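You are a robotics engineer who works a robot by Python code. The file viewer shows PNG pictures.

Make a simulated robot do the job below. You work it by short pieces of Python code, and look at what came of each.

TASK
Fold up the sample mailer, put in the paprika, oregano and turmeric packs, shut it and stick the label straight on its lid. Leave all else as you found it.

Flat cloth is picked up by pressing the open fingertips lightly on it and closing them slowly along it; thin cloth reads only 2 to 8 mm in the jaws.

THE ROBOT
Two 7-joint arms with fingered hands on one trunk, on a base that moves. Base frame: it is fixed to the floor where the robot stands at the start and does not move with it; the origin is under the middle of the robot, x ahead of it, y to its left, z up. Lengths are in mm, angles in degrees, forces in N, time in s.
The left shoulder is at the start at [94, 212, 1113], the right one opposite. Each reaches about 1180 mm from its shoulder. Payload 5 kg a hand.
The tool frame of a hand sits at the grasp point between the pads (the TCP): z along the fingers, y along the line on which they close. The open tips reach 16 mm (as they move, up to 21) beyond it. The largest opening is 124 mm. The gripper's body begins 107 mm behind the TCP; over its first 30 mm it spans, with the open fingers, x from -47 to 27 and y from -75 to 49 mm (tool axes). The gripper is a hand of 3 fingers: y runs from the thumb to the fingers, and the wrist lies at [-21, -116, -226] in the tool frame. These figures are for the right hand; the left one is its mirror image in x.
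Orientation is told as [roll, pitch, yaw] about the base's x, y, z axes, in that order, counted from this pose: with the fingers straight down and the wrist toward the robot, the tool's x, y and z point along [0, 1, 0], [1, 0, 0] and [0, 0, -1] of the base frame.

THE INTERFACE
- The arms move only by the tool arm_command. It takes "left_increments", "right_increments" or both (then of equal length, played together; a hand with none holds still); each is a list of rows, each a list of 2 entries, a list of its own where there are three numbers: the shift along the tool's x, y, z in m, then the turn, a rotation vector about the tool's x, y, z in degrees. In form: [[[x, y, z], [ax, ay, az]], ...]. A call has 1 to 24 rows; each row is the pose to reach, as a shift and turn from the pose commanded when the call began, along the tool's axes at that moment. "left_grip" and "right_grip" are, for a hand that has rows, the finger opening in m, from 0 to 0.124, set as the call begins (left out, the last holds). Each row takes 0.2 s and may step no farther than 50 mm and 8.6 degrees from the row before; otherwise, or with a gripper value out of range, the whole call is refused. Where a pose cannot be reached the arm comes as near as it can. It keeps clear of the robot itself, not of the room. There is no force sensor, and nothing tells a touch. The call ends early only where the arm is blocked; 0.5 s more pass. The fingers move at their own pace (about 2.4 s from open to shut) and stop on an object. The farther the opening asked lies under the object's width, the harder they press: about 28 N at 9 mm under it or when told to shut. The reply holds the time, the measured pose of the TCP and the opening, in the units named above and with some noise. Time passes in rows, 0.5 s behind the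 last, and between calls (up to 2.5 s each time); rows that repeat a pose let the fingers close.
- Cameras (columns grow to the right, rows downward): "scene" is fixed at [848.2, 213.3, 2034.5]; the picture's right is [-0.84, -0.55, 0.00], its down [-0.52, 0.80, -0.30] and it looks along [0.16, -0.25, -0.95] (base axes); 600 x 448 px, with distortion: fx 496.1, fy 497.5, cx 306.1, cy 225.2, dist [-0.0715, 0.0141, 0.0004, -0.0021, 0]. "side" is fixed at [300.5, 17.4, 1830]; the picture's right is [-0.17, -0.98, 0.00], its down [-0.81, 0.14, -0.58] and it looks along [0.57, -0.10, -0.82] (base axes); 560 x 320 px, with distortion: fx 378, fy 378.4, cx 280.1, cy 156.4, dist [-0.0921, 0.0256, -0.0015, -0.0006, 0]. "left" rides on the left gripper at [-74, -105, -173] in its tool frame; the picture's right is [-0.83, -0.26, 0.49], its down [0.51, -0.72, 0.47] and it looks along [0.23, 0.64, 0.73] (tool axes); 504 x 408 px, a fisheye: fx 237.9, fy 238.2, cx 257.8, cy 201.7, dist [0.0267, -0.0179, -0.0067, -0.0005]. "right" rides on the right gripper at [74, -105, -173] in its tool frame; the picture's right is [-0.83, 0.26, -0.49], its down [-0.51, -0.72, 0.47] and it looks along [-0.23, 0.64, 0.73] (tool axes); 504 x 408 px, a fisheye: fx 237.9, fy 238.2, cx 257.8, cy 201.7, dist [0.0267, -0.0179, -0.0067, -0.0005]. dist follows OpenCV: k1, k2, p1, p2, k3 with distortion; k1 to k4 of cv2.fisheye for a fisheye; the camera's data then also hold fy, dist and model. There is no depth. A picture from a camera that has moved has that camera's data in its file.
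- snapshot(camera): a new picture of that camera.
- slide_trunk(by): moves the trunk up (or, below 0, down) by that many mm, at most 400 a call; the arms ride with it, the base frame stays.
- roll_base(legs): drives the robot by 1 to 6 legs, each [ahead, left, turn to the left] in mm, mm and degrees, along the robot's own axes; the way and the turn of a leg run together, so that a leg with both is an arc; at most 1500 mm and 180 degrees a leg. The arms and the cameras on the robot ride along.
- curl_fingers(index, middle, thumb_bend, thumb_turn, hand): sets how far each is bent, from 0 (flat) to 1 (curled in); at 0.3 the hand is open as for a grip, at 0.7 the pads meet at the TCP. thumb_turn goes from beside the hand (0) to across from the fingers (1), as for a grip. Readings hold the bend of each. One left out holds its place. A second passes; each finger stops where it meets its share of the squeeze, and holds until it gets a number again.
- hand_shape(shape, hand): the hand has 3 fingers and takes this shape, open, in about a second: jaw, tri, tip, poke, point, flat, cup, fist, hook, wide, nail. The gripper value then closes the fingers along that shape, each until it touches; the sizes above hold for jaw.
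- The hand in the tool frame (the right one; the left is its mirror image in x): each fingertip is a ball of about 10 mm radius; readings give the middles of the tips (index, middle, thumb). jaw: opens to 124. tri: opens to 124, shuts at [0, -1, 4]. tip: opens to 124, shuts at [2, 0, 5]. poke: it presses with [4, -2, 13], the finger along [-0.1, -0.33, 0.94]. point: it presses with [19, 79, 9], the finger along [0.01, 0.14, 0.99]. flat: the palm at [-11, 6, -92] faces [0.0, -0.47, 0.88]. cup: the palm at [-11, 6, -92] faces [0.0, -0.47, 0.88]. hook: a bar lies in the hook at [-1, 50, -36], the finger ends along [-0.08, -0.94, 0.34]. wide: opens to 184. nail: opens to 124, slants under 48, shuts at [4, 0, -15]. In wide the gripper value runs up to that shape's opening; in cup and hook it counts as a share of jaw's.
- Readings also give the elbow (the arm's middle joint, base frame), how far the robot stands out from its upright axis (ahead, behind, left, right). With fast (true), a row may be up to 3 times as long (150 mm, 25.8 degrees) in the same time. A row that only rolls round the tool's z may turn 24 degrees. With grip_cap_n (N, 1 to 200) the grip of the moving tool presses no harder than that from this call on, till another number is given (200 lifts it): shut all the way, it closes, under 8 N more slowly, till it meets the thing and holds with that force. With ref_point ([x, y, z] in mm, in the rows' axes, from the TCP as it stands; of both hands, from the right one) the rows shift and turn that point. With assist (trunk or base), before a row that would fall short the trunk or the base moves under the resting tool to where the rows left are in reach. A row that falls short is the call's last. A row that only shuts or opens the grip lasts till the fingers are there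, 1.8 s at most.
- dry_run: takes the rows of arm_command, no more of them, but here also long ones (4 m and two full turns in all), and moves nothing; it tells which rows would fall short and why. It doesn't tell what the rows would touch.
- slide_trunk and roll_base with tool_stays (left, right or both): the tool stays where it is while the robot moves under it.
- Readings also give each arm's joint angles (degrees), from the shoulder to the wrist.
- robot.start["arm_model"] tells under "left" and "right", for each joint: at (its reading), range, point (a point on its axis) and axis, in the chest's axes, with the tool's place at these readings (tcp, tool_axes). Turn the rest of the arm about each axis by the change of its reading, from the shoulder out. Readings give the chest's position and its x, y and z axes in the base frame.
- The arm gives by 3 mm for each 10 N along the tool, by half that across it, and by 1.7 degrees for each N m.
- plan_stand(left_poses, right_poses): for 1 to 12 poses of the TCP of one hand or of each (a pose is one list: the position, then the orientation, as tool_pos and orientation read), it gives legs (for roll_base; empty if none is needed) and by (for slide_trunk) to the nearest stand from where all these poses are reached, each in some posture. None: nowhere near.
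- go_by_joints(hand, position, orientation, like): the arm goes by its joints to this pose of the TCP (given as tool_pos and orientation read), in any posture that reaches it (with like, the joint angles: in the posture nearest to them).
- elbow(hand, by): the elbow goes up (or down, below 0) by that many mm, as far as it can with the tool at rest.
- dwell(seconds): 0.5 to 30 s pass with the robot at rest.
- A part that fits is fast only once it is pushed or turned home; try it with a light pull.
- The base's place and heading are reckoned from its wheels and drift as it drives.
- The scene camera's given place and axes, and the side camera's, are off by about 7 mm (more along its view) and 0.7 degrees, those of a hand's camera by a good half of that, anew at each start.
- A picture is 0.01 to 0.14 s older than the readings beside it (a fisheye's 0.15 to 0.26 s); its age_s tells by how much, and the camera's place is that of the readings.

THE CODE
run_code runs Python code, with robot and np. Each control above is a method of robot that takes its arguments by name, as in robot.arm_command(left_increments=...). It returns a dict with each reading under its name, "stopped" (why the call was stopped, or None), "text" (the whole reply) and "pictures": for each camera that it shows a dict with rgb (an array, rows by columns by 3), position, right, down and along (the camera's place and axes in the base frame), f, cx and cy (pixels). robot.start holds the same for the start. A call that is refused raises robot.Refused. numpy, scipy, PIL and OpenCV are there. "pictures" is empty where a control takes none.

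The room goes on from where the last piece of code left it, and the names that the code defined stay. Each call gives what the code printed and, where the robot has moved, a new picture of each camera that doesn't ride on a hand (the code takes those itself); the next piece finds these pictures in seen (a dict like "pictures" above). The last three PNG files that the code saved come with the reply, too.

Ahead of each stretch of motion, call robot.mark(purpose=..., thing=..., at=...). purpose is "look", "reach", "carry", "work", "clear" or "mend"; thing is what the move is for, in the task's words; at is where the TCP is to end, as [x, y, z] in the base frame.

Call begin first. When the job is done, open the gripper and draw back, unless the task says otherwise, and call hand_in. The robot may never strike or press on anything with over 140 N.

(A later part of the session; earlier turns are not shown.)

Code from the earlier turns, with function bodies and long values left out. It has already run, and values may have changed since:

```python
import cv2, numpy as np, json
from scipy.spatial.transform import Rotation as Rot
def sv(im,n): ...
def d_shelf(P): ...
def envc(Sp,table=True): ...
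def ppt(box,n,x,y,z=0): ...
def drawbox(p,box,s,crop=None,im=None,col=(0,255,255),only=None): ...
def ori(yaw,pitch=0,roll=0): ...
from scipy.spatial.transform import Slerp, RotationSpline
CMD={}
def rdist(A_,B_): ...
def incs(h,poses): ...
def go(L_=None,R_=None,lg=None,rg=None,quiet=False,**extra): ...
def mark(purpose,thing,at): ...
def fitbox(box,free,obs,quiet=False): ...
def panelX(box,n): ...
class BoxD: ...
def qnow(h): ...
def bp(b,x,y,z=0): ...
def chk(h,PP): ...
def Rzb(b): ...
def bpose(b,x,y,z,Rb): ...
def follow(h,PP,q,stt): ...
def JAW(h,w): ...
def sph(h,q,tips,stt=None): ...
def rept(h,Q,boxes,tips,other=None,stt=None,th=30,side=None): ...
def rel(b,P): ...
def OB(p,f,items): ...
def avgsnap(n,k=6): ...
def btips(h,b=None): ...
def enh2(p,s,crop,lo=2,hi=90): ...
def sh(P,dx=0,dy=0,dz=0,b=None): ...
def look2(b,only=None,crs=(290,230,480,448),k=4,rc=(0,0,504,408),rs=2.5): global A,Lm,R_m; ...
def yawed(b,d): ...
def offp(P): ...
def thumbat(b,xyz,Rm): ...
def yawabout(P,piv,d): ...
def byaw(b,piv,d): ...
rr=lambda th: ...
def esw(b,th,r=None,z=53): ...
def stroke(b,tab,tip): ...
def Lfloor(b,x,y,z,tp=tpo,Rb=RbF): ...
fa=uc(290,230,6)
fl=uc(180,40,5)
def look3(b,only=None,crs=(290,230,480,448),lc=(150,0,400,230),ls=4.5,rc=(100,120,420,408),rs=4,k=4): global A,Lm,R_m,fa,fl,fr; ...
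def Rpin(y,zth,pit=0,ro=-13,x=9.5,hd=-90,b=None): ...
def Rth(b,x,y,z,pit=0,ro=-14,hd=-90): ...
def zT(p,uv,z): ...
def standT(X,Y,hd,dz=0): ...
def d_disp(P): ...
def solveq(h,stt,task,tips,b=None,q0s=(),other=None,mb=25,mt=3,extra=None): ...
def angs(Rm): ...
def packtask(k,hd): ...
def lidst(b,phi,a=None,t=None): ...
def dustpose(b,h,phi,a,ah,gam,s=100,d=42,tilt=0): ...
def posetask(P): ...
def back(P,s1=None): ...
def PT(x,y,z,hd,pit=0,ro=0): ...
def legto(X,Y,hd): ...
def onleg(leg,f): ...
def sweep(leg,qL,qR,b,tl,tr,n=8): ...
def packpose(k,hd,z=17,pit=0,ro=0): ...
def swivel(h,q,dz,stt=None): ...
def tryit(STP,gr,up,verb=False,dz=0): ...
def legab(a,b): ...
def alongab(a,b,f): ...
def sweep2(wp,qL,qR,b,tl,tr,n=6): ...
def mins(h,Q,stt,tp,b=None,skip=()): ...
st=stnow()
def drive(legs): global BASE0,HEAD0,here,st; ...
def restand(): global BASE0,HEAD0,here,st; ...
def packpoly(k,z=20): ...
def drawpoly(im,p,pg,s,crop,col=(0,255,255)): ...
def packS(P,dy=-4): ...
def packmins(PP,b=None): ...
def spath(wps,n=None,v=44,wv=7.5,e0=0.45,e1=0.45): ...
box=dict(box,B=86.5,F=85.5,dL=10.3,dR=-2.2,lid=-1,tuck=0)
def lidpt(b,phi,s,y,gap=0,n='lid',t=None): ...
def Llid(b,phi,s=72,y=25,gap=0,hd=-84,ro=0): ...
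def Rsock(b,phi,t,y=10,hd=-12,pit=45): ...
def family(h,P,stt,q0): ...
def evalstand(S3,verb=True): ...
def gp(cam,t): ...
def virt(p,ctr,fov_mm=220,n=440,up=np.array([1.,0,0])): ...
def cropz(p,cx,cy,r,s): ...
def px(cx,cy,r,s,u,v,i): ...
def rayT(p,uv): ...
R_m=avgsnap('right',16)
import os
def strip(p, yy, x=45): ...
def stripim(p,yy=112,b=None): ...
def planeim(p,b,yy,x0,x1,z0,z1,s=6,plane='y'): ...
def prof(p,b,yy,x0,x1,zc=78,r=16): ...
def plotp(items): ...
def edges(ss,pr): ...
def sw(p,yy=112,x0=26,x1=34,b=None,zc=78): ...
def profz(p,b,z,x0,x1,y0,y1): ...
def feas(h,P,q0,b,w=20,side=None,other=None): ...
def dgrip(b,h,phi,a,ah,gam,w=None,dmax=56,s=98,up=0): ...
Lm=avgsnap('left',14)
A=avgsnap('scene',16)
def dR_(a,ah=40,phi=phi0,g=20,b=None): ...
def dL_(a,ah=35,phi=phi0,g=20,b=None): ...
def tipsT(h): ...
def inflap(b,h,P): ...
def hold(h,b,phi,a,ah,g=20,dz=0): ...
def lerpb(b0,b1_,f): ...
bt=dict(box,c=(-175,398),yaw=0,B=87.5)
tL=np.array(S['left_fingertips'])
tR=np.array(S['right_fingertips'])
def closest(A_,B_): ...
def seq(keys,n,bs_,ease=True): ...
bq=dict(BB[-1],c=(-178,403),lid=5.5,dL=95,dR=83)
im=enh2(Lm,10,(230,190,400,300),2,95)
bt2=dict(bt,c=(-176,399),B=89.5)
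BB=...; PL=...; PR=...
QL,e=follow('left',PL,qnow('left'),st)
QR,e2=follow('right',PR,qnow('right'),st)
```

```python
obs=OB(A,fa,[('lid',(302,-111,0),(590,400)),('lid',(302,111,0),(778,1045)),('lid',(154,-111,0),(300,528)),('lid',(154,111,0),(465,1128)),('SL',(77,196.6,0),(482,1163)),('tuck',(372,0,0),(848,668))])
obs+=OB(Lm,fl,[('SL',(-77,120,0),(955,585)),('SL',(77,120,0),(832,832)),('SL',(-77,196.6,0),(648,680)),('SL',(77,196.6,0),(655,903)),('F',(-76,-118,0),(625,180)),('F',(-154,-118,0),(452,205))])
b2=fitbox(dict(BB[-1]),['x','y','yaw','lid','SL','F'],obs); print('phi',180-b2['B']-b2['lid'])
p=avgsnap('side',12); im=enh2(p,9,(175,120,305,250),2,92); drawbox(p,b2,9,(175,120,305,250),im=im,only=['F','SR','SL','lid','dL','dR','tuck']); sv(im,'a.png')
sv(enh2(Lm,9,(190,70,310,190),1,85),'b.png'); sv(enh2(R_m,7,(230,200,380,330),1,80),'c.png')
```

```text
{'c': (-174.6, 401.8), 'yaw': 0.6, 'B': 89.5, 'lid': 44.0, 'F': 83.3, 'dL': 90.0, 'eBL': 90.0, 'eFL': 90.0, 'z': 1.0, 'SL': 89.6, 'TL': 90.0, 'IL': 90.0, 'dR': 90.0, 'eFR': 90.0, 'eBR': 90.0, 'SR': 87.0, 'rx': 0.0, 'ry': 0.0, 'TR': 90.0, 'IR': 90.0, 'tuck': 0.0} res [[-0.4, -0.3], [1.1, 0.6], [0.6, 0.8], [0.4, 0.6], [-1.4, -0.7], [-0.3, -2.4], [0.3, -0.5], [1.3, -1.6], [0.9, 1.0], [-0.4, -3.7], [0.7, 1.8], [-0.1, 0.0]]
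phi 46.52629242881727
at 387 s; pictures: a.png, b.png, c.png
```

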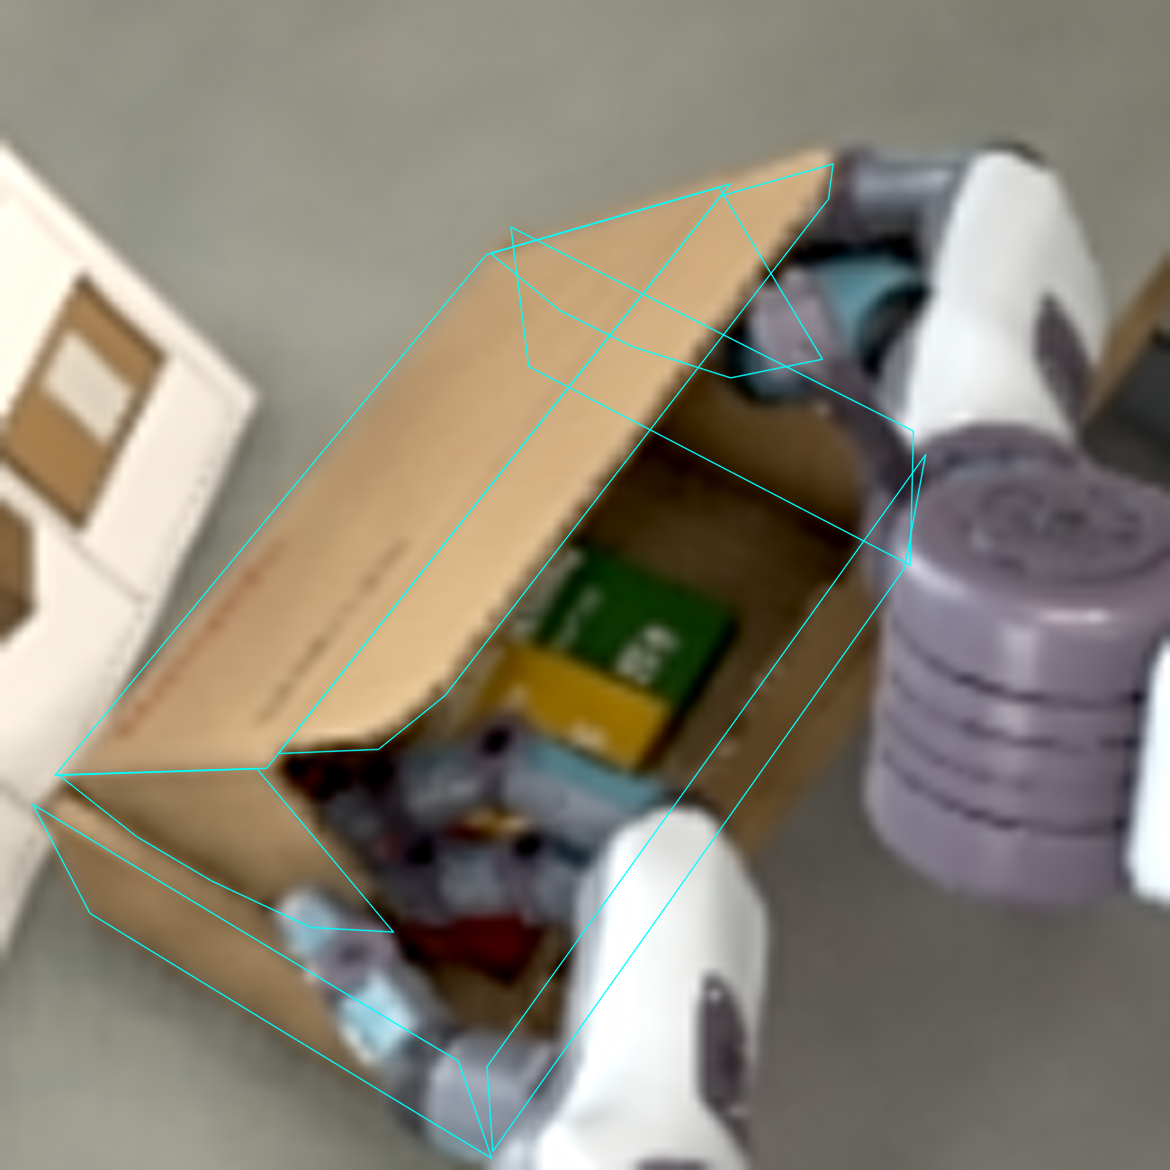

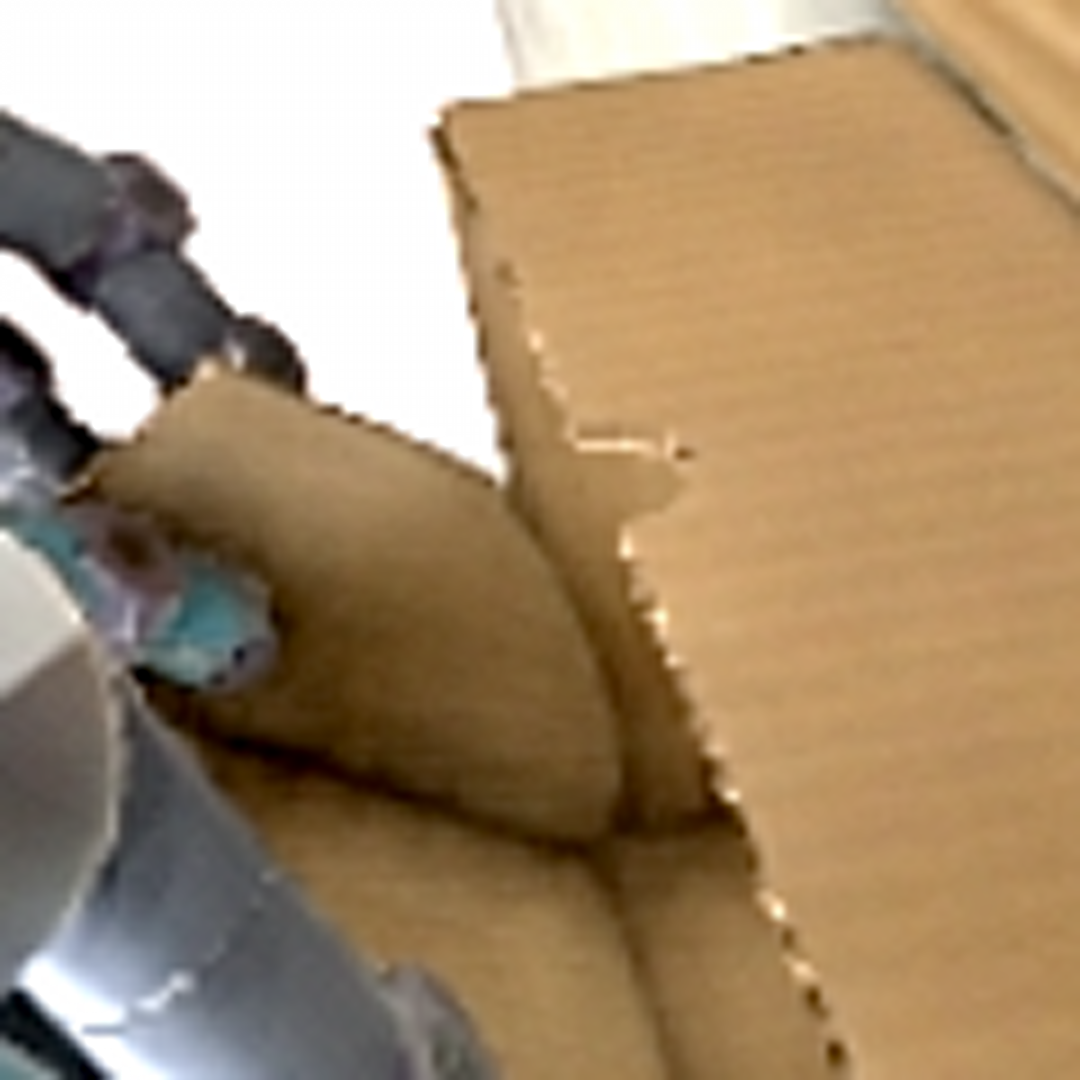

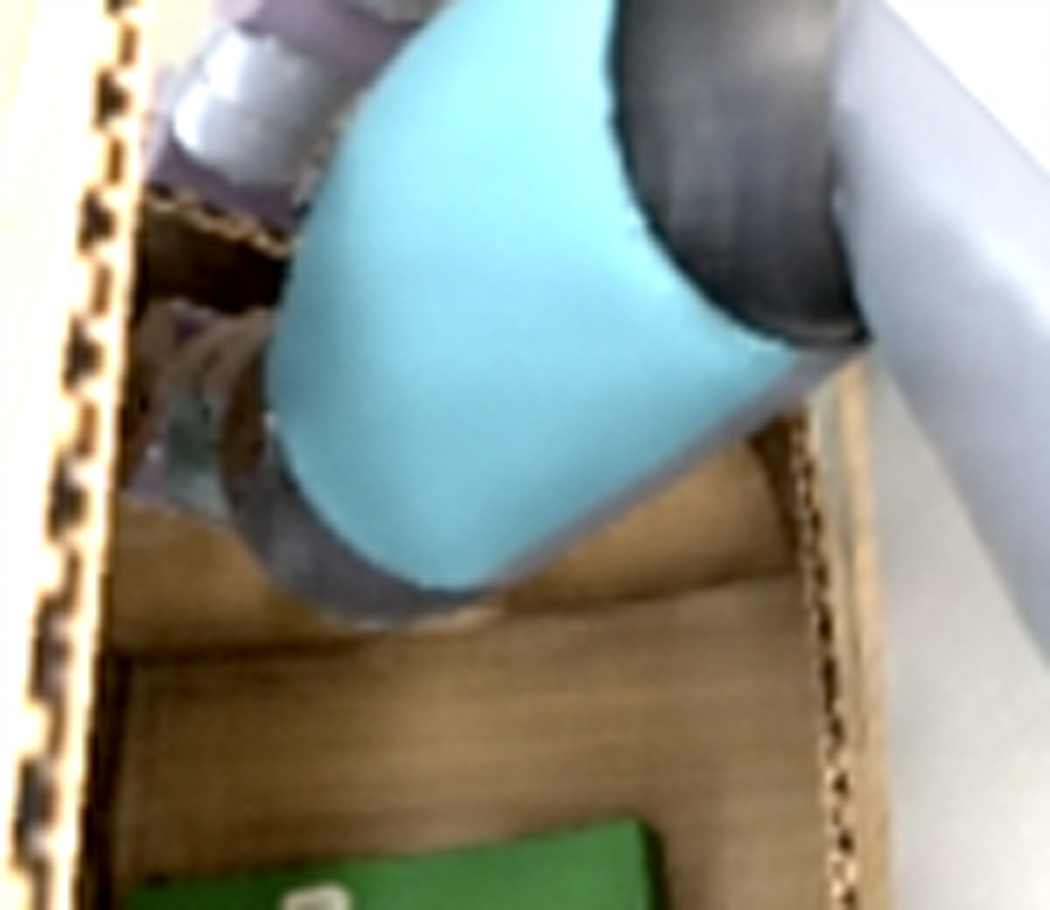

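```python
box.update(c=(-174.6,401.8),yaw=0.6,B=89.5,F=84,lid=44.0,dL=89,dR=89,SL=88.5,tuck=0)
phi=46.5
es=Rzb(box)@np.array([-np.cos(np.radians(phi)),0,np.sin(np.radians(phi))])
P0=CMD['left']; print(rel(box,P0)[0].round(),np.round(angs(P0[1])))
gL=Llid(box,phi,72,28,gap=6); print(rel(box,gL)[0].round())
wL=[P0,(P0[0]+es*30+[0,2,0],P0[1]),(P0[0]+es*55+[0,22,2],ori(-82,3,-63)),bpose(box,-66,185,178,ori(-82,3,-48)),bpose(box,-30,205,205,ori(-83,2,-30)),bpose(box,22,165,200,ori(-84,1,-13)),bpose(box,40,80,180,ori(-84,0,-3)),sh(gL,3,4,10),gL]
PL=[P0]+spath(wL,v=42,wv=7.5,e0=.35,e1=.3); print(len(PL),chk('left',PL))
QL,e=follow('left',PL,qnow('left'),st); print(e)
SR_=sph('right',qnow('right'),tR)
rept('left',QL,box,[JAW('left',20)]+[JAW('left',30)]+[JAW('left',44)]*30,other=SR_)
```

```text
[-30. 102. 111.] [-82.   6. -69.]
[ 44.  28. 147.]
15 (41, np.float64(7.5))
0.2620552699186
0 [-30, 102, 111] [102, 38, -114, 115, -3, -87, 37] oth:38 | F:26#10 lid:27#19 eFL:22#26 SL:21#26 TL:21#26 IL:22#26 dL:1#26
1 [-40, 102, 122] [103, 38, -113, 117, -3, -89, 37] oth:26 | lid:27#19 dL:6#26
2 [-61, 110, 143] [104, 38, -111, 120, 2, -92, 36] oth:5 | lid:26#19 tuck:27#19 dL:23#19
3 [-68, 139, 161] [105, 42, -107, 125, 9, -92, 37] oth:11 | lid:20#19 tuck:19#19 dL:13#19
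4 [-67, 173, 172] [106, 48, -105, 130, 14, -88, 39] oth:40 | tuck:11#16
5 [-63, 191, 184] [107, 53, -102, 132, 22, -82, 39] oth:62 | tuck:15#16
6 [-49, 201, 198] [109, 58, -99, 131, 30, -75, 37]  | tuck:24#10
7 [-30, 205, 205] [110, 62, -97, 128, 40, -67, 34]  | tuck:29#10
8 [-6, 195, 204] [110, 63, -96, 122, 49, -60, 29]  | 
9 [17, 172, 201] [111, 61, -95, 114, 60, -54, 23]  | 
10 [30, 138, 195] [110, 58, -95, 106, 69, -51, 18]  | lid:28#13 dL:29#13
11 [37, 98, 185] [109, 53, -94, 98, 75, -50, 14]  | lid:27#13
12 [43, 59, 173] [108, 48, -94, 91, 80, -48, 11]  | lid:23#13 dL:30#26
13 [47, 33, 158] [106, 45, -93, 86, 83, -47, 8]  | lid:15#13
14 [44, 28, 147] [106, 44, -93, 85, 82, -46, 9] oth:73 | lid:5#13
at 387 s; pictures: none, as the robot has not moved
```

```python
def Llid2(b,phi,s=72,y=25,gap=0,hd=-82,ro=0,w=30,pit=0):
    t=JAW('left',w); Rm=Rzb(b)@ori(hd,pit,ro); return lidpt(b,phi,s,y,gap)-Rm@((t[0]+t[2])/2),Rm
gL=Llid2(box,phi,72,22,gap=5)
wL=[P0,bpose(box,-52,104,124,ori(-82,13,-69)),bpose(box,-76,122,132,ori(-82,17,-64)),bpose(box,-74,180,158,ori(-82,14,-50)),bpose(box,-32,200,192,ori(-82,8,-31)),bpose(box,22,160,196,ori(-82,3,-13)),bpose(box,40,75,178,ori(-82,0,-3)),sh(gL,3,4,10),gL]
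PL=[P0]+spath(wL,v=42,wv=7.5,e0=.45,e1=.3); print(len(PL),chk('left',PL))
QL,e=follow('left',PL,qnow('left'),st); print(e)
rept('left',QL,box,[JAW('left',12)]+[JAW('left',22)]+[JAW('left',30)]*30,other=SR_)
print(inflap(box,'left',np.array([gL[0]+gL[1]@t for t in JAW('left',30)])).round(1))
bd=BoxD(box,['lid']); print(bd.d(np.c_[np.array([gL[0]+gL[1]@t for t in JAW('left',30)]),[10]*3]).round(1))
```

```text
16 (39, np.float64(7.1))
0.13021126555372314
0 [-30, 102, 111] [102, 38, -114, 115, -3, -87, 37] oth:38 | F:26#10 lid:27#19 eFL:22#26 SL:22#26 TL:21#26 IL:22#26 dL:-3#26
1 [-41, 102, 118] [102, 39, -114, 117, -6, -86, 38] oth:31 | eFL:27#26 SL:28#26 TL:28#26 IL:29#26 dL:2#26
2 [-64, 109, 128] [103, 41, -115, 122, -8, -84, 39] oth:21 | dL:14#26
3 [-76, 135, 137] [104, 46, -114, 127, -7, -81, 41] oth:29 | dL:16#19
4 [-75, 168, 150] [105, 51, -112, 132, -1, -78, 43] oth:51 | 
5 [-72, 185, 164] [107, 55, -109, 134, 7, -74, 44] oth:65 | 
6 [-59, 194, 178] [110, 59, -107, 133, 17, -69, 43]  | tuck:28#16
7 [-40, 200, 190] [113, 62, -106, 131, 27, -63, 41]  | 
8 [-21, 197, 193] [115, 63, -105, 127, 37, -58, 38]  | tuck:29#10
9 [2, 183, 195] [116, 63, -104, 120, 48, -53, 33]  | 
10 [21, 162, 196] [117, 60, -104, 113, 60, -49, 28]  | 
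11 [32, 126, 191] [117, 56, -104, 105, 69, -47, 23]  | lid:27#13 dL:28#13
12 [38, 89, 182] [115, 51, -103, 97, 76, -45, 19]  | lid:25#13 dL:28#26
13 [43, 52, 171] [114, 47, -103, 90, 82, -44, 15]  | lid:21#13
14 [46, 26, 157] [112, 44, -102, 85, 85, -43, 12]  | lid:14#13
15 [43, 22, 146] [111, 43, -102, 85, 84, -42, 13] oth:72 | lid:4#13
[[ 71.7 -17.1 113.3]
 [ 55.1 -34.5 109.9]
 [ 72.3 -18.4  62.1]]
[[ 4.3 21.7  6.5]]
at 387 s; pictures: none, as the robot has not moved
```

```python
gL=Llid2(box,phi,72,22,gap=1.5,pit=2); wL[-2:]=[sh(gL,4,4,12),gL]
PL=[P0]+spath(wL,n=16,e0=.45,e1=.25); print(chk('left',PL))
mark('reach','top of the mailer lid',gL[0])
r=go(PL,None,lg=30)
print(btips('left'),BoxD(box,['lid']).d(np.c_[tipsT('left'),[10]*3]).round(1))
look3(box,only=['base','F','B','SL','SR','lid','dL','dR','tuck'],crs=(255,200,460,448),lc=(100,60,460,400),ls=3.3,rc=(40,60,400,408),rs=3.3,k=6)
```

```text
(38, np.float64(6.7))
t 391.7 stopped: None base [-14.3, -46.7, -0.6]
left T [-136.9  426.4  144.9] [ -0.2  -1.7 -81.9] w 30.4 wide q [ 110   44 -102   86   83  -40   14] elb [-160.  985.  453.]
right T [-189.8  288.4  132.1] [ 57.6   7.8 -97.8] w 3.8 jaw q [ 88  26 -85  88  13 -61 154] elb [-809.  347.  300.]
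  left meas-cmd [-2.5  2.   0.9] [ 0.3  0.2 -0.5] tips [[-8, 25, 5], [16, 24, 4], [1, -26, 4]]
  right meas-cmd [-2.2 -1.2 -0.3] [ 0.  -0.1  0. ] tips [[8, 4, 3], [-15, 11, 4], [1, -12, 2]]
[[ 32.9  -1.5 141. ]
 [ 56.7   2.4 141.2]
 [ 35.4  50.2 139.6]] [[ 0.1 17.5  1. ]]
at 392 s; pictures: scene, side, a.png, b.png, c.png
```

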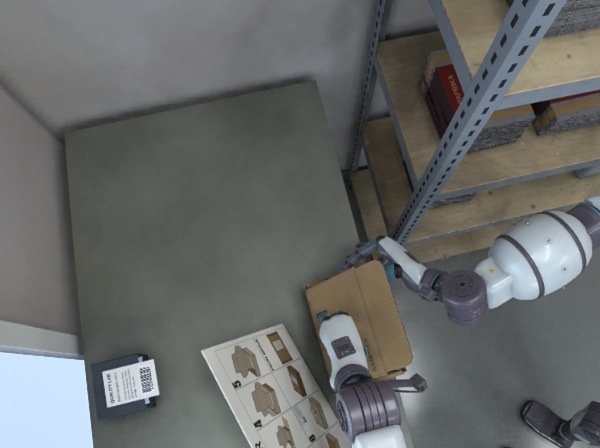

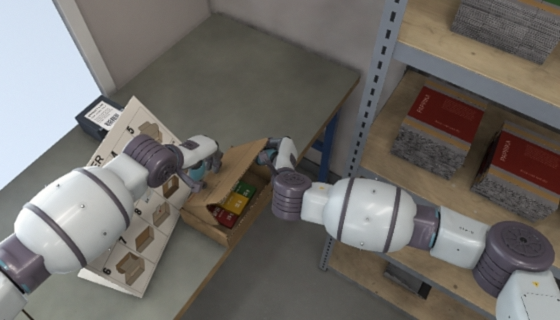

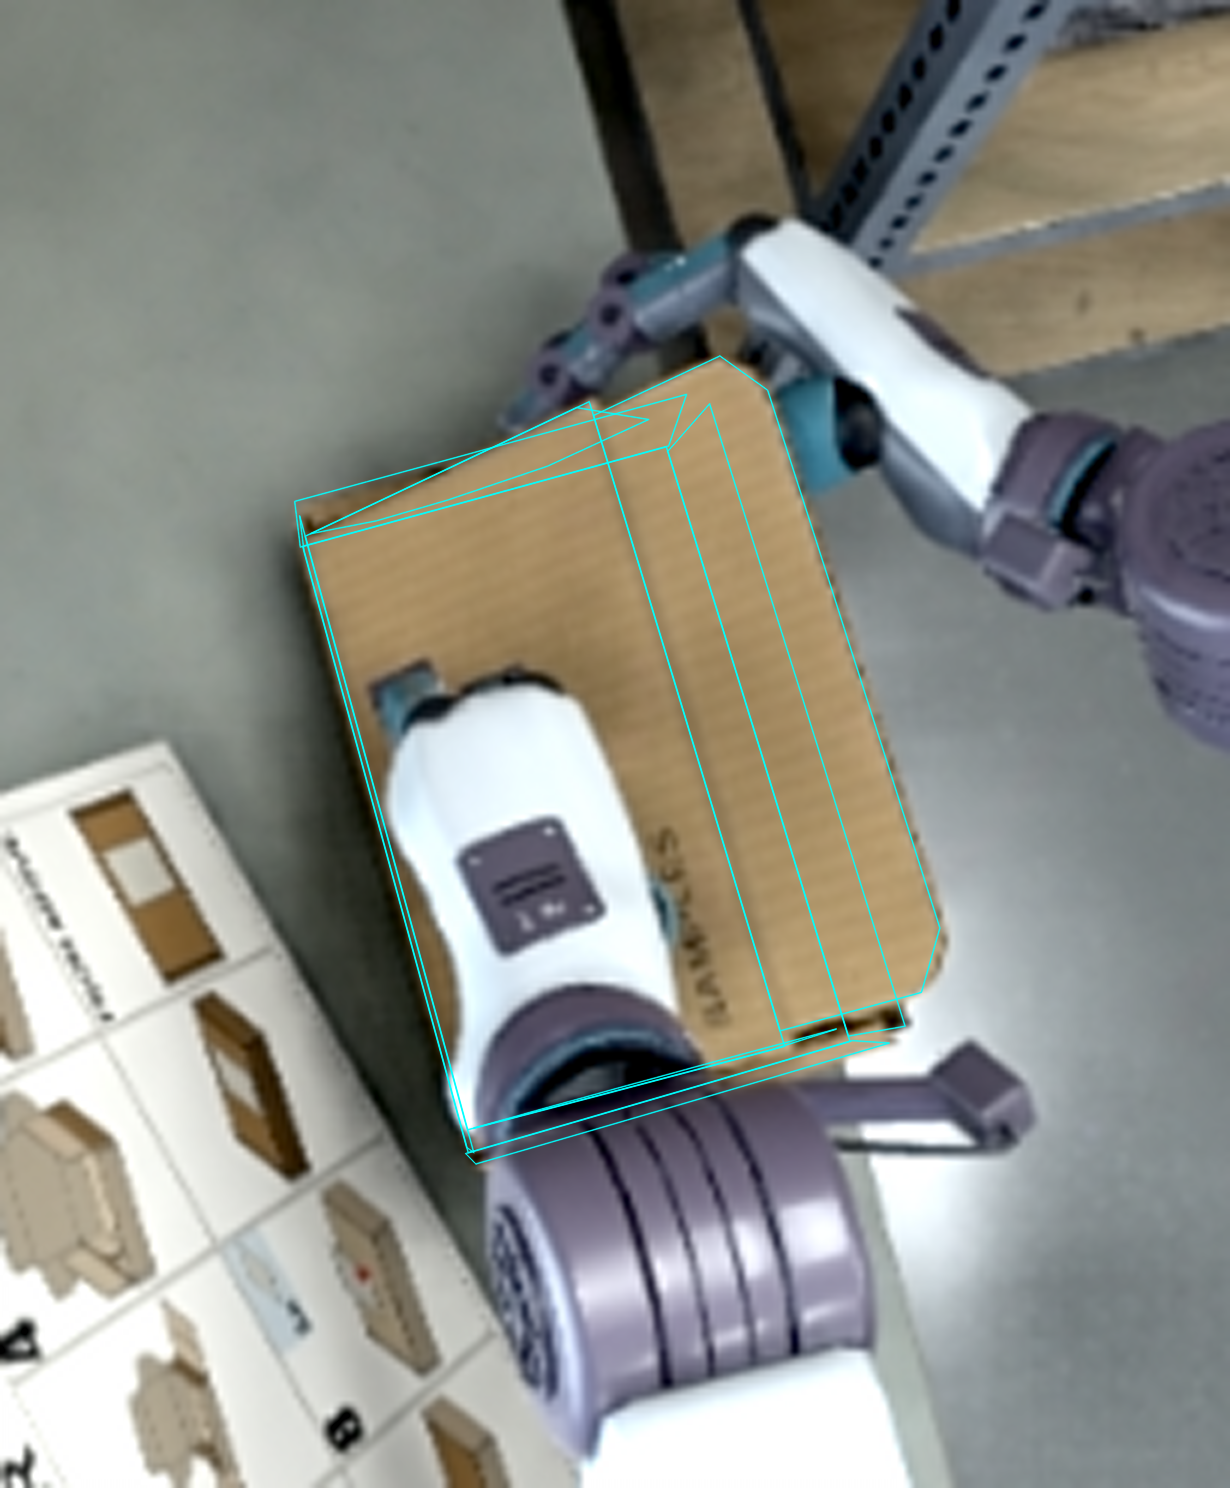

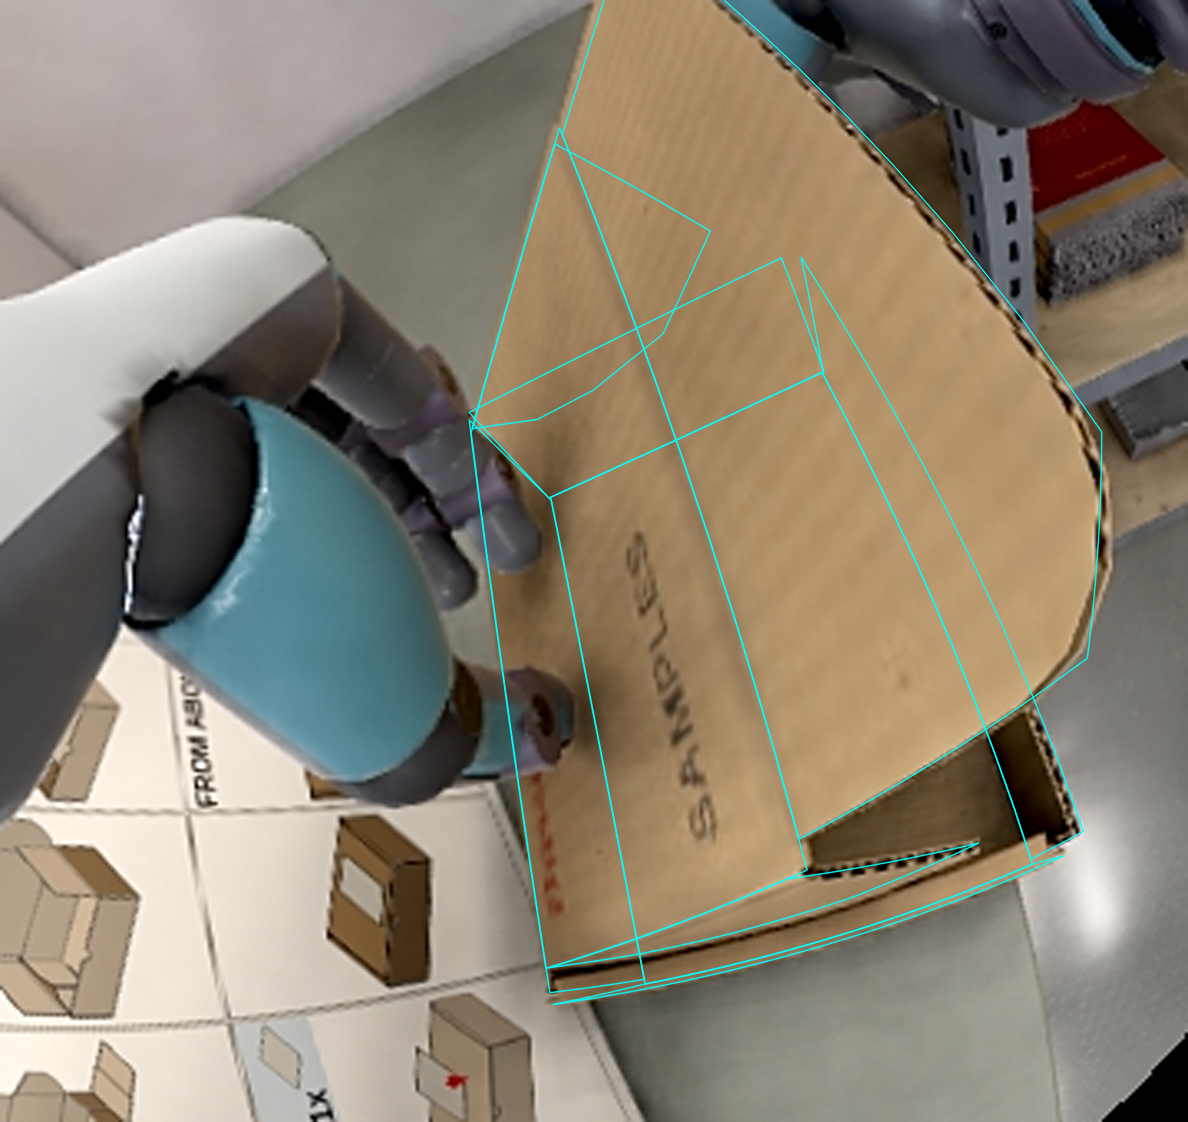

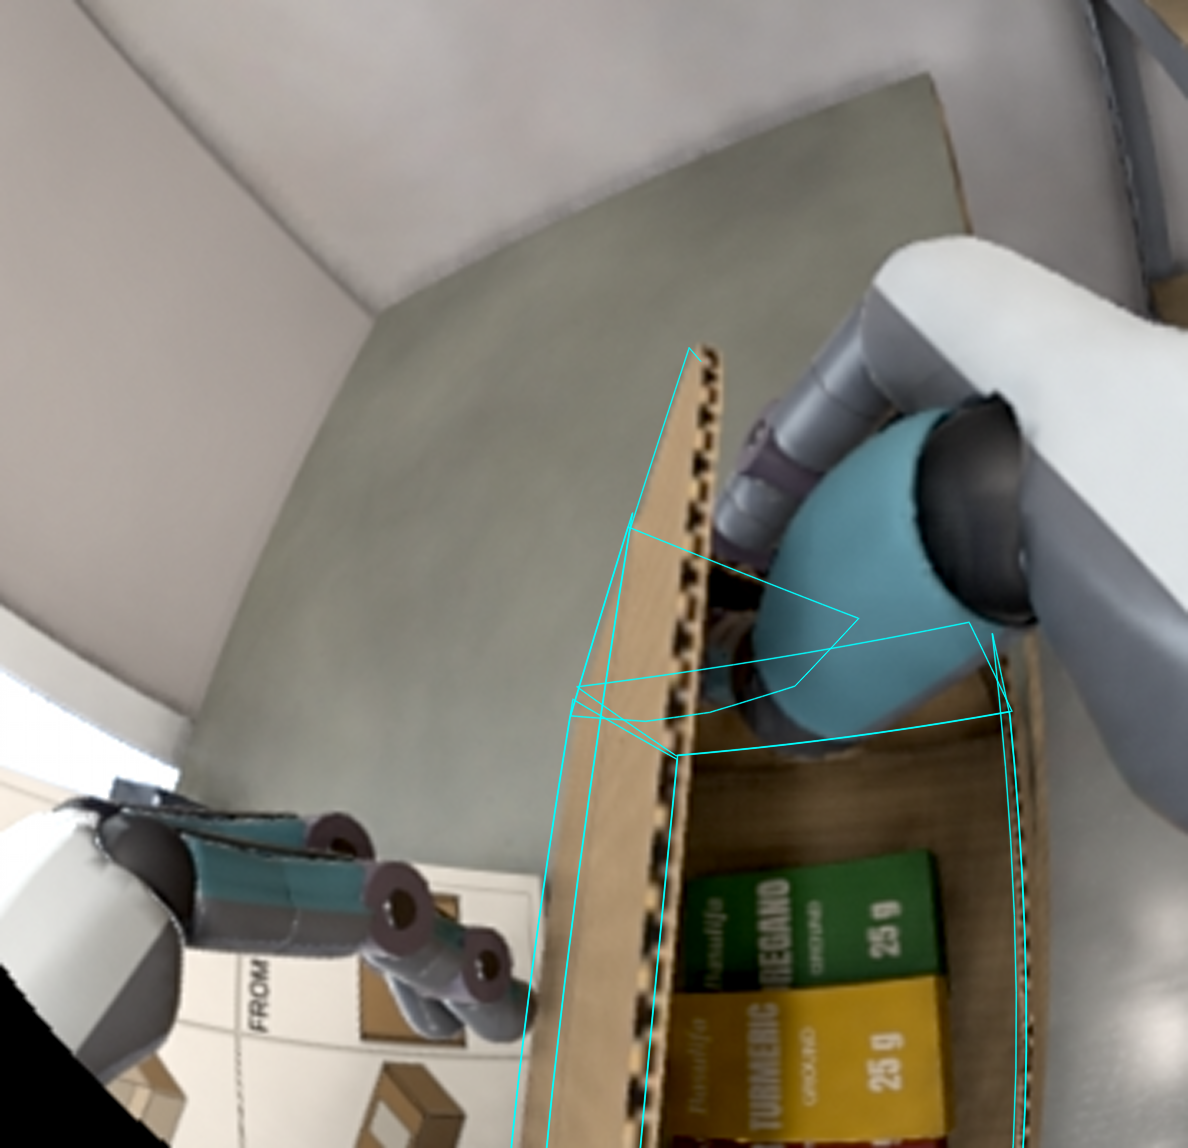

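```python
box.update(lid=44.6); phi=180-box['B']-box['lid']; print(phi)
TC=np.array([[8,10,5],[-16,10,5],[0,-11,4.]])
def sock(b,phi,t,r,Rm,y=18,gap=0):
    """closed right hand: leading fingertip tangent to the tuck's outer face at r from its crease"""
    bb=lidst(b,phi,90,t); Rf,_=panelX(bb,'tuck'); tt=TC@Rm.T; u=tt[:2]@Rf[:,2]; k=u.argmax()
    c=ppt(bb,'tuck',302+r,y,-10.75-gap); p=c-tt[k]; p=p+Rzb(b)[:,1]*((c-p-tt[2])@Rzb(b)[:,1])
    return (p,Rm),bb
SL_=sph('left',qnow('left'),JAW('left',30))
for hd,pit,ro in [(0,45,0),(-12,45,0),(-25,45,0),(0,35,0),(-12,35,0),(-12,55,0),(0,45,12),(0,45,-12)]:
    Rm=Rzb(box)@ori(hd,pit,ro); q=np.array([85,30,-85,95,20,-50,70.])
    for ph,t,r in [(45,0,90),(44,60,64),(42,105,42),(26,105,36)]:
        P,bb=sock(box,ph,t,r,Rm); q,s=feas('right',P,q,bb,0); print((hd,pit,ro),(ph,t,r),s,closest(sph('right',q,TC),SL_)[0])
```

```text
45.9
(0, 45, 0) (45, 0, 90) e0.1 p[-95, 18, 251] ang[1, 45, 0] q[91, 43, -82, 108, 13, -17, 63] sh35 bd294 | tuck:10#13 72
(0, 45, 0) (44, 60, 64) e0.1 p[-105, 18, 171] ang[1, 45, 0] q[80, 43, -77, 106, 5, -13, 63] sh55 bd263 | tuck:-0#13 101
(0, 45, 0) (42, 105, 42) e0.0 p[-73, 18, 142] ang[1, 45, 0] q[78, 38, -76, 100, 3, -12, 62] sh67 bd221 | lid:19#17 tuck:-0#13 73
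(0, 45, 0) (26, 105, 36) e0.0 p[-84, 18, 107] ang[1, 45, 0] q[73, 38, -74, 99, 0, -10, 62] sh79 bd214 | F:9#26 lid:8#17 tuck:-0#13 88
(-12, 45, 0) (45, 0, 90) e0.0 p[-91, 17, 251] ang[-11, 45, 0] q[87, 41, -78, 113, 2, -34, 72] sh43 bd290 | tuck:8#26 72
(-12, 45, 0) (44, 60, 64) e0.1 p[-106, 17, 171] ang[-11, 45, 0] q[78, 41, -76, 111, -8, -30, 75] sh63 bd263 | tuck:-0#13 100
(-12, 45, 0) (42, 105, 42) e0.0 p[-74, 17, 142] ang[-11, 45, 0] q[76, 37, -76, 105, -11, -29, 75] sh76 bd222 | lid:19#11 tuck:-0#13 73
(-12, 45, 0) (26, 105, 36) e0.0 p[-86, 17, 107] ang[-11, 45, 0] q[71, 37, -74, 104, -16, -27, 77] sh88 bd214 | F:9#26 lid:8#11 tuck:-0#13 89
(-25, 45, 0) (45, 0, 90) e0.0 p[-87, 16, 251] ang[-24, 45, 0] q[86, 37, -79, 115, -4, -53, 77] sh51 bd287 | tuck:4#26 68
(-25, 45, 0) (44, 60, 64) e0.1 p[-107, 16, 171] ang[-24, 45, 0] q[79, 38, -80, 114, -15, -50, 82] sh66 bd264 | tuck:-0#13 99
(-25, 45, 0) (42, 105, 42) e0.0 p[-75, 16, 142] ang[-24, 45, 0] q[77, 34, -80, 108, -17, -48, 83] sh78 bd223 | lid:18#11 tuck:-0#13 73
(-25, 45, 0) (26, 105, 36) e0.0 p[-87, 16, 107] ang[-24, 45, 0] q[74, 35, -80, 107, -22, -46, 85] sh87 bd215 | F:9#26 lid:7#11 tuck:-0#13 89
(0, 35, 0) (45, 0, 90) e0.0 p[-95, 18, 253] ang[1, 35, 0] q[102, 42, -90, 107, 36, -21, 50] sh25 bd294 | tuck:10#13 69
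(0, 35, 0) (44, 60, 64) e0.0 p[-105, 18, 173] ang[1, 35, 0] q[92, 42, -88, 106, 27, -19, 51] sh35 bd263 | tuck:-0#13 92
(0, 35, 0) (42, 105, 42) e0.0 p[-73, 18, 144] ang[1, 35, 0] q[90, 38, -87, 100, 25, -18, 51] sh44 bd221 | lid:14#17 tuck:-0#13 65
(0, 35, 0) (26, 105, 36) e0.0 p[-85, 18, 109] ang[1, 35, 0] q[86, 39, -86, 100, 21, -16, 51] sh51 bd214 | F:12#26 lid:2#17 tuck:-0#19 80
(-12, 35, 0) (45, 0, 90) e0.0 p[-92, 17, 253] ang[-11, 35, 0] q[95, 40, -83, 111, 22, -38, 62] sh33 bd290 | tuck:10#13 70
(-12, 35, 0) (44, 60, 64) e0.1 p[-107, 17, 173] ang[-11, 35, 0] q[87, 41, -82, 111, 12, -35, 65] sh44 bd263 | tuck:-0#13 92
(-12, 35, 0) (42, 105, 42) e0.0 p[-74, 17, 144] ang[-11, 35, 0] q[85, 37, -82, 105, 9, -34, 65] sh55 bd222 | lid:13#11 tuck:-0#13 66
(-12, 35, 0) (26, 105, 36) e0.0 p[-86, 17, 109] ang[-11, 35, 0] q[81, 37, -81, 105, 5, -32, 66] sh62 bd215 | F:13#26 lid:2#11 tuck:-0#13 82
(-12, 55, 0) (45, 0, 90) e0.0 p[-90, 17, 250] ang[-11, 55, 0] q[77, 40, -71, 112, -18, -29, 82] sh65 bd290 | tuck:5#26 73
(-12, 55, 0) (44, 60, 64) e0.3 p[-106, 17, 169] ang[-11, 55, 0] q[66, 39, -67, 109, -30, -25, 86] sh97 bd263 | tuck:-0#13 107
(-12, 55, 0) (42, 105, 42) e0.1 p[-73, 17, 140] ang[-11, 55, 0] q[64, 35, -66, 103, -34, -22, 87] sh115 bd222 | tuck:-0#13 78
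(-12, 55, 0) (26, 105, 36) e0.1 p[-85, 17, 105] ang[-11, 55, 0] q[59, 34, -62, 102, -40, -19, 89] sh135 bd214 | F:6#26 lid:13#11 tuck:-0#13 92
(0, 45, 12) (45, 0, 90) e0.1 p[-95, 20, 253] ang[1, 45, 12] q[93, 43, -84, 110, 6, -20, 60] sh33 bd293 | tuck:10#13 60
(0, 45, 12) (44, 60, 64) e0.1 p[-105, 20, 173] ang[1, 45, 12] q[82, 43, -80, 108, -3, -17, 60] sh52 bd262 | tuck:-0#13 94
(0, 45, 12) (42, 105, 42) e0.0 p[-73, 20, 144] ang[1, 45, 12] q[79, 38, -79, 102, -6, -16, 60] sh64 bd220 | lid:19#11 tuck:-0#13 70
(0, 45, 12) (26, 105, 36) e0.0 p[-84, 20, 109] ang[1, 45, 12] q[74, 38, -76, 101, -9, -14, 60] sh77 bd213 | F:11#26 lid:8#11 tuck:-0#13 87
(0, 45, -12) (45, 0, 90) e0.2 p[-95, 16, 255] ang[1, 45, -12] q[90, 44, -80, 106, 22, -13, 66] sh36 bd297 | tuck:10#19 84
(0, 45, -12) (44, 60, 64) e0.1 p[-105, 16, 174] ang[1, 45, -12] q[80, 43, -76, 104, 15, -10, 65] sh56 bd266 | tuck:-0#19 100
(0, 45, -12) (42, 105, 42) e0.0 p[-73, 16, 145] ang[1, 45, -12] q[78, 38, -76, 98, 13, -8, 64] sh67 bd224 | lid:19#17 tuck:-0#19 72
(0, 45, -12) (26, 105, 36) e0.0 p[-84, 16, 110] ang[1, 45, -12] q[74, 38, -74, 97, 11, -6, 63] sh78 bd217 | F:12#26 lid:8#17 tuck:-0#19 87
at 392 s; pictures: none, as the robot has not moved
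```

```python
RS=Rzb(box)@ori(-15,48,0)
gS,_=sock(box,45.5,0,92,RS,y=20)
es=Rzb(box)@np.array([-np.cos(np.radians(phi)),0,np.sin(np.radians(phi))])
P0=CMD['right']
def Rmix(f): return Slerp([0,1],Rot.from_matrix([P0[1],RS]))(f).as_matrix()
print(rdist(P0[1],RS),rel(box,P0)[0].round(),rel(box,gS)[0].round())
wR=[P0,(P0[0]+es*45+[-3,0,-3],P0[1]),(bp(box,-78,-104,190),Rmix(.13)),(bp(box,-112,-75,228),Rmix(.4)),(bp(box,-120,-22,255),Rmix(.72)),(gS[0]+es*12+[0,-6,0],Rmix(.95)),gS]
PR=[P0]+spath(wR,v=42,wv=7.8,e0=.45,e1=.4); print(len(PR),chk('right',PR))
QR,e=follow('right',PR,qnow('right'),st); print(e)
rept('right',QR,box,[JAW('right',12)]+[JAW('right',20)]*30,other=SL_)
print([round(envc(sph('right',q,TC))['shelf']) for q in QR])
d=robot.dry_run(right_increments=incs('right',PR)); print(d['text'][:600])
```

```text
92.95232138964683 [ -14. -112.  132.] [-90.  19. 254.]
16 (32, np.float64(7.6))
0.29695816698160327
0 [-14, -112, 132] [89, 26, -85, 88, 13, -62, 154] oth:61 | lid:12#25 tuck:16#22 eFR:29#19 SR:26#19 TR:26#19 IR:27#19 dR:3#19
1 [-28, -112, 144] [89, 28, -85, 91, 14, -63, 154] oth:65 | lid:14#25 tuck:16#24 dR:7#19
2 [-52, -112, 165] [90, 31, -84, 95, 15, -64, 153] oth:80 | lid:17#26 tuck:17#25 dR:14#26
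3 [-71, -107, 183] [92, 34, -86, 100, 12, -64, 149]  | tuck:21#25
4 [-85, -100, 198] [93, 36, -88, 103, 9, -63, 146] shelf:41 | tuck:17#13
5 [-98, -92, 210] [95, 38, -90, 106, 6, -61, 142] shelf:36 | tuck:13#13
6 [-108, -83, 221] [96, 40, -92, 109, 3, -60, 138] shelf:32 | tuck:12#13
7 [-113, -73, 230] [98, 41, -93, 111, 0, -58, 134] shelf:29 | tuck:13#13
8 [-116, -60, 238] [99, 42, -95, 112, -3, -56, 130] shelf:27 | tuck:17#13
9 [-118, -46, 246] [101, 43, -97, 114, -5, -55, 127] shelf:26 | tuck:23#13
10 [-120, -32, 252] [102, 43, -99, 115, -8, -53, 123] shelf:24 | tuck:27#13
11 [-120, -19, 256] [104, 43, -101, 116, -10, -50, 119] shelf:23 | 
12 [-114, -6, 259] [106, 43, -102, 116, -12, -48, 115] shelf:23 | tuck:29#13
13 [-104, 6, 262] [107, 41, -104, 115, -14, -45, 111] shelf:23 | tuck:27#13
14 [-96, 15, 261] [109, 40, -105, 115, -16, -43, 108] shelf:24 oth:77 | tuck:20#26
15 [-90, 19, 254] [109, 40, -106, 114, -18, -42, 107] shelf:25 oth:69 | tuck:14#26
[75, 68, 57, 48, 41, 36, 32, 29, 27, 26, 24, 23, 23, 23, 24, 25]
every row is in reach
right fingertips at the last pose, as now bent (base frame): [[759.0, 22.0, 1105.0], [777.0, 5.0, 1110.0], [754.0, 9.0, 1094.0]]
at 392 s; pictures: scene, side
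```

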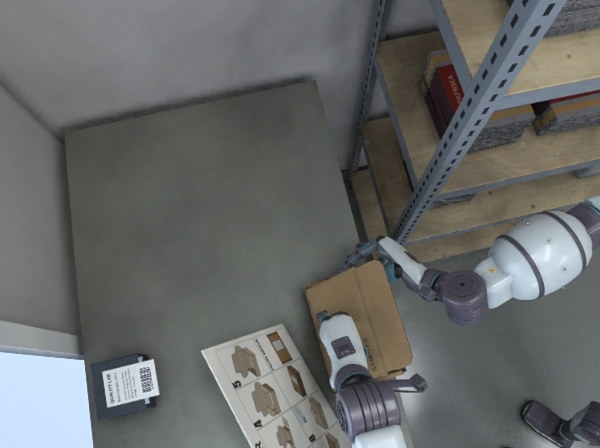

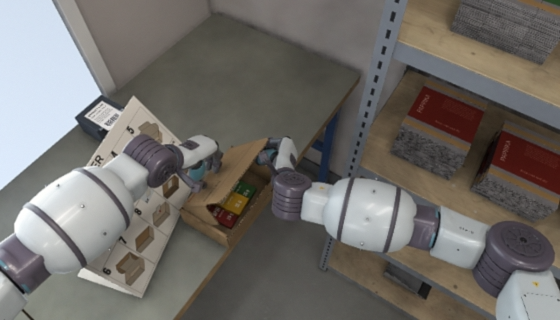

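```python
for i in (5,8,11,15):
    Fm=family('right',PR[i],st,QR[i]); v=sorted([(round(q[0]),round(envc(sph('right',q,TC))['shelf'])) for q in Fm]); print(i,v[::3])
Sp=sph('right',QR[11],TC); k=(d_shelf(Sp[:,:3])-Sp[:,3]).argmin(); print(k,Sp[k].round())
```

```text
5 [(43, 110), (44, 110), (46, 110), (49, 110), (54, 110), (60, 110), (68, 109), (76, 75), (85, 51), (95, 36), (104, 29), (114, 30), (121, 40)]
8 [(41, 141), (41, 141), (43, 141), (46, 141), (50, 141), (56, 141), (63, 120), (71, 84), (80, 57), (90, 38), (99, 27), (109, 23), (118, 28), (126, 41), (133, 62)]
11 [(39, 193), (40, 193), (41, 193), (44, 193), (48, 193), (54, 176), (60, 131), (67, 94), (76, 66), (85, 45), (94, 31), (104, 23), (113, 23), (122, 30), (130, 47), (137, 76)]
15 [(40, 227), (41, 227), (43, 227), (46, 227), (50, 216), (55, 176), (61, 134), (68, 100), (75, 73), (83, 52), (91, 37), (100, 28), (109, 25), (117, 28), (125, 41), (133, 64), (138, 93)]
32 [-934.  300.  412.   97.]
at 392 s; pictures: none, as the robot has not moved
```

```python
gS,_=sock(box,45.5,0,92,RS,y=25)
wR=[P0,(P0[0]+es*45+[-3,0,-3],P0[1]),(bp(box,-79,-103,189),Rmix(.13)),(bp(box,-113,-70,226),Rmix(.4)),(bp(box,-119,-15,255),Rmix(.72)),(gS[0]+es*12+[0,-5,0],Rmix(.95)),gS]
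PR=[P0]+spath(wR,n=15,e0=.45,e1=.4); print(chk('right',PR))
mark('reach','front flap of the mailer lid',gS[0])
r=go(None,PR,rg=20)
print(btips('right'),btips('left'))
look3(box,only=['base','F','B','SL','SR','lid','dL','dR','tuck'],crs=(270,220,470,428),lc=(140,20,480,400),ls=3.3,rc=(40,60,400,408),rs=3.3,k=6)
```

```text
(33, np.float64(7.6))
t 396.3 stopped: None base [-14.3, -46.7, -0.6]
left T [-136.2  426.2  143.7] [ -0.2  -1.9 -81.7] w 28.9 wide q [ 110   44 -102   87   82  -40   14] elb [-160.  984.  452.]
right T [-265.5  423.8  251.7] [ -0.2 -48.1 -14.3] w 21.0 jaw q [ 105   40 -102  114  -16  -41  103] elb [-909.  299.  419.]
  left meas-cmd [-1.8  1.8 -0.3] [ 0.1  0.2 -0.3] tips [[-8, 24, 6], [16, 24, 4], [0, -26, 4]]
  right meas-cmd [-0.9 -1.  -1.9] [-0.2 -0.1 -0. ] tips [[10, 20, 6], [-15, 19, 5], [0, -22, 4]]
[[ -71.3   27.8  263. ]
 [ -78.9    4.2  262.1]
 [-102.1   25.8  233.1]] [[ 34.   -0.6 139. ]
 [ 57.5   2.2 140. ]
 [ 34.9  49.6 138.7]]
at 396 s; pictures: scene, side, a.png, b.png, c.png
```

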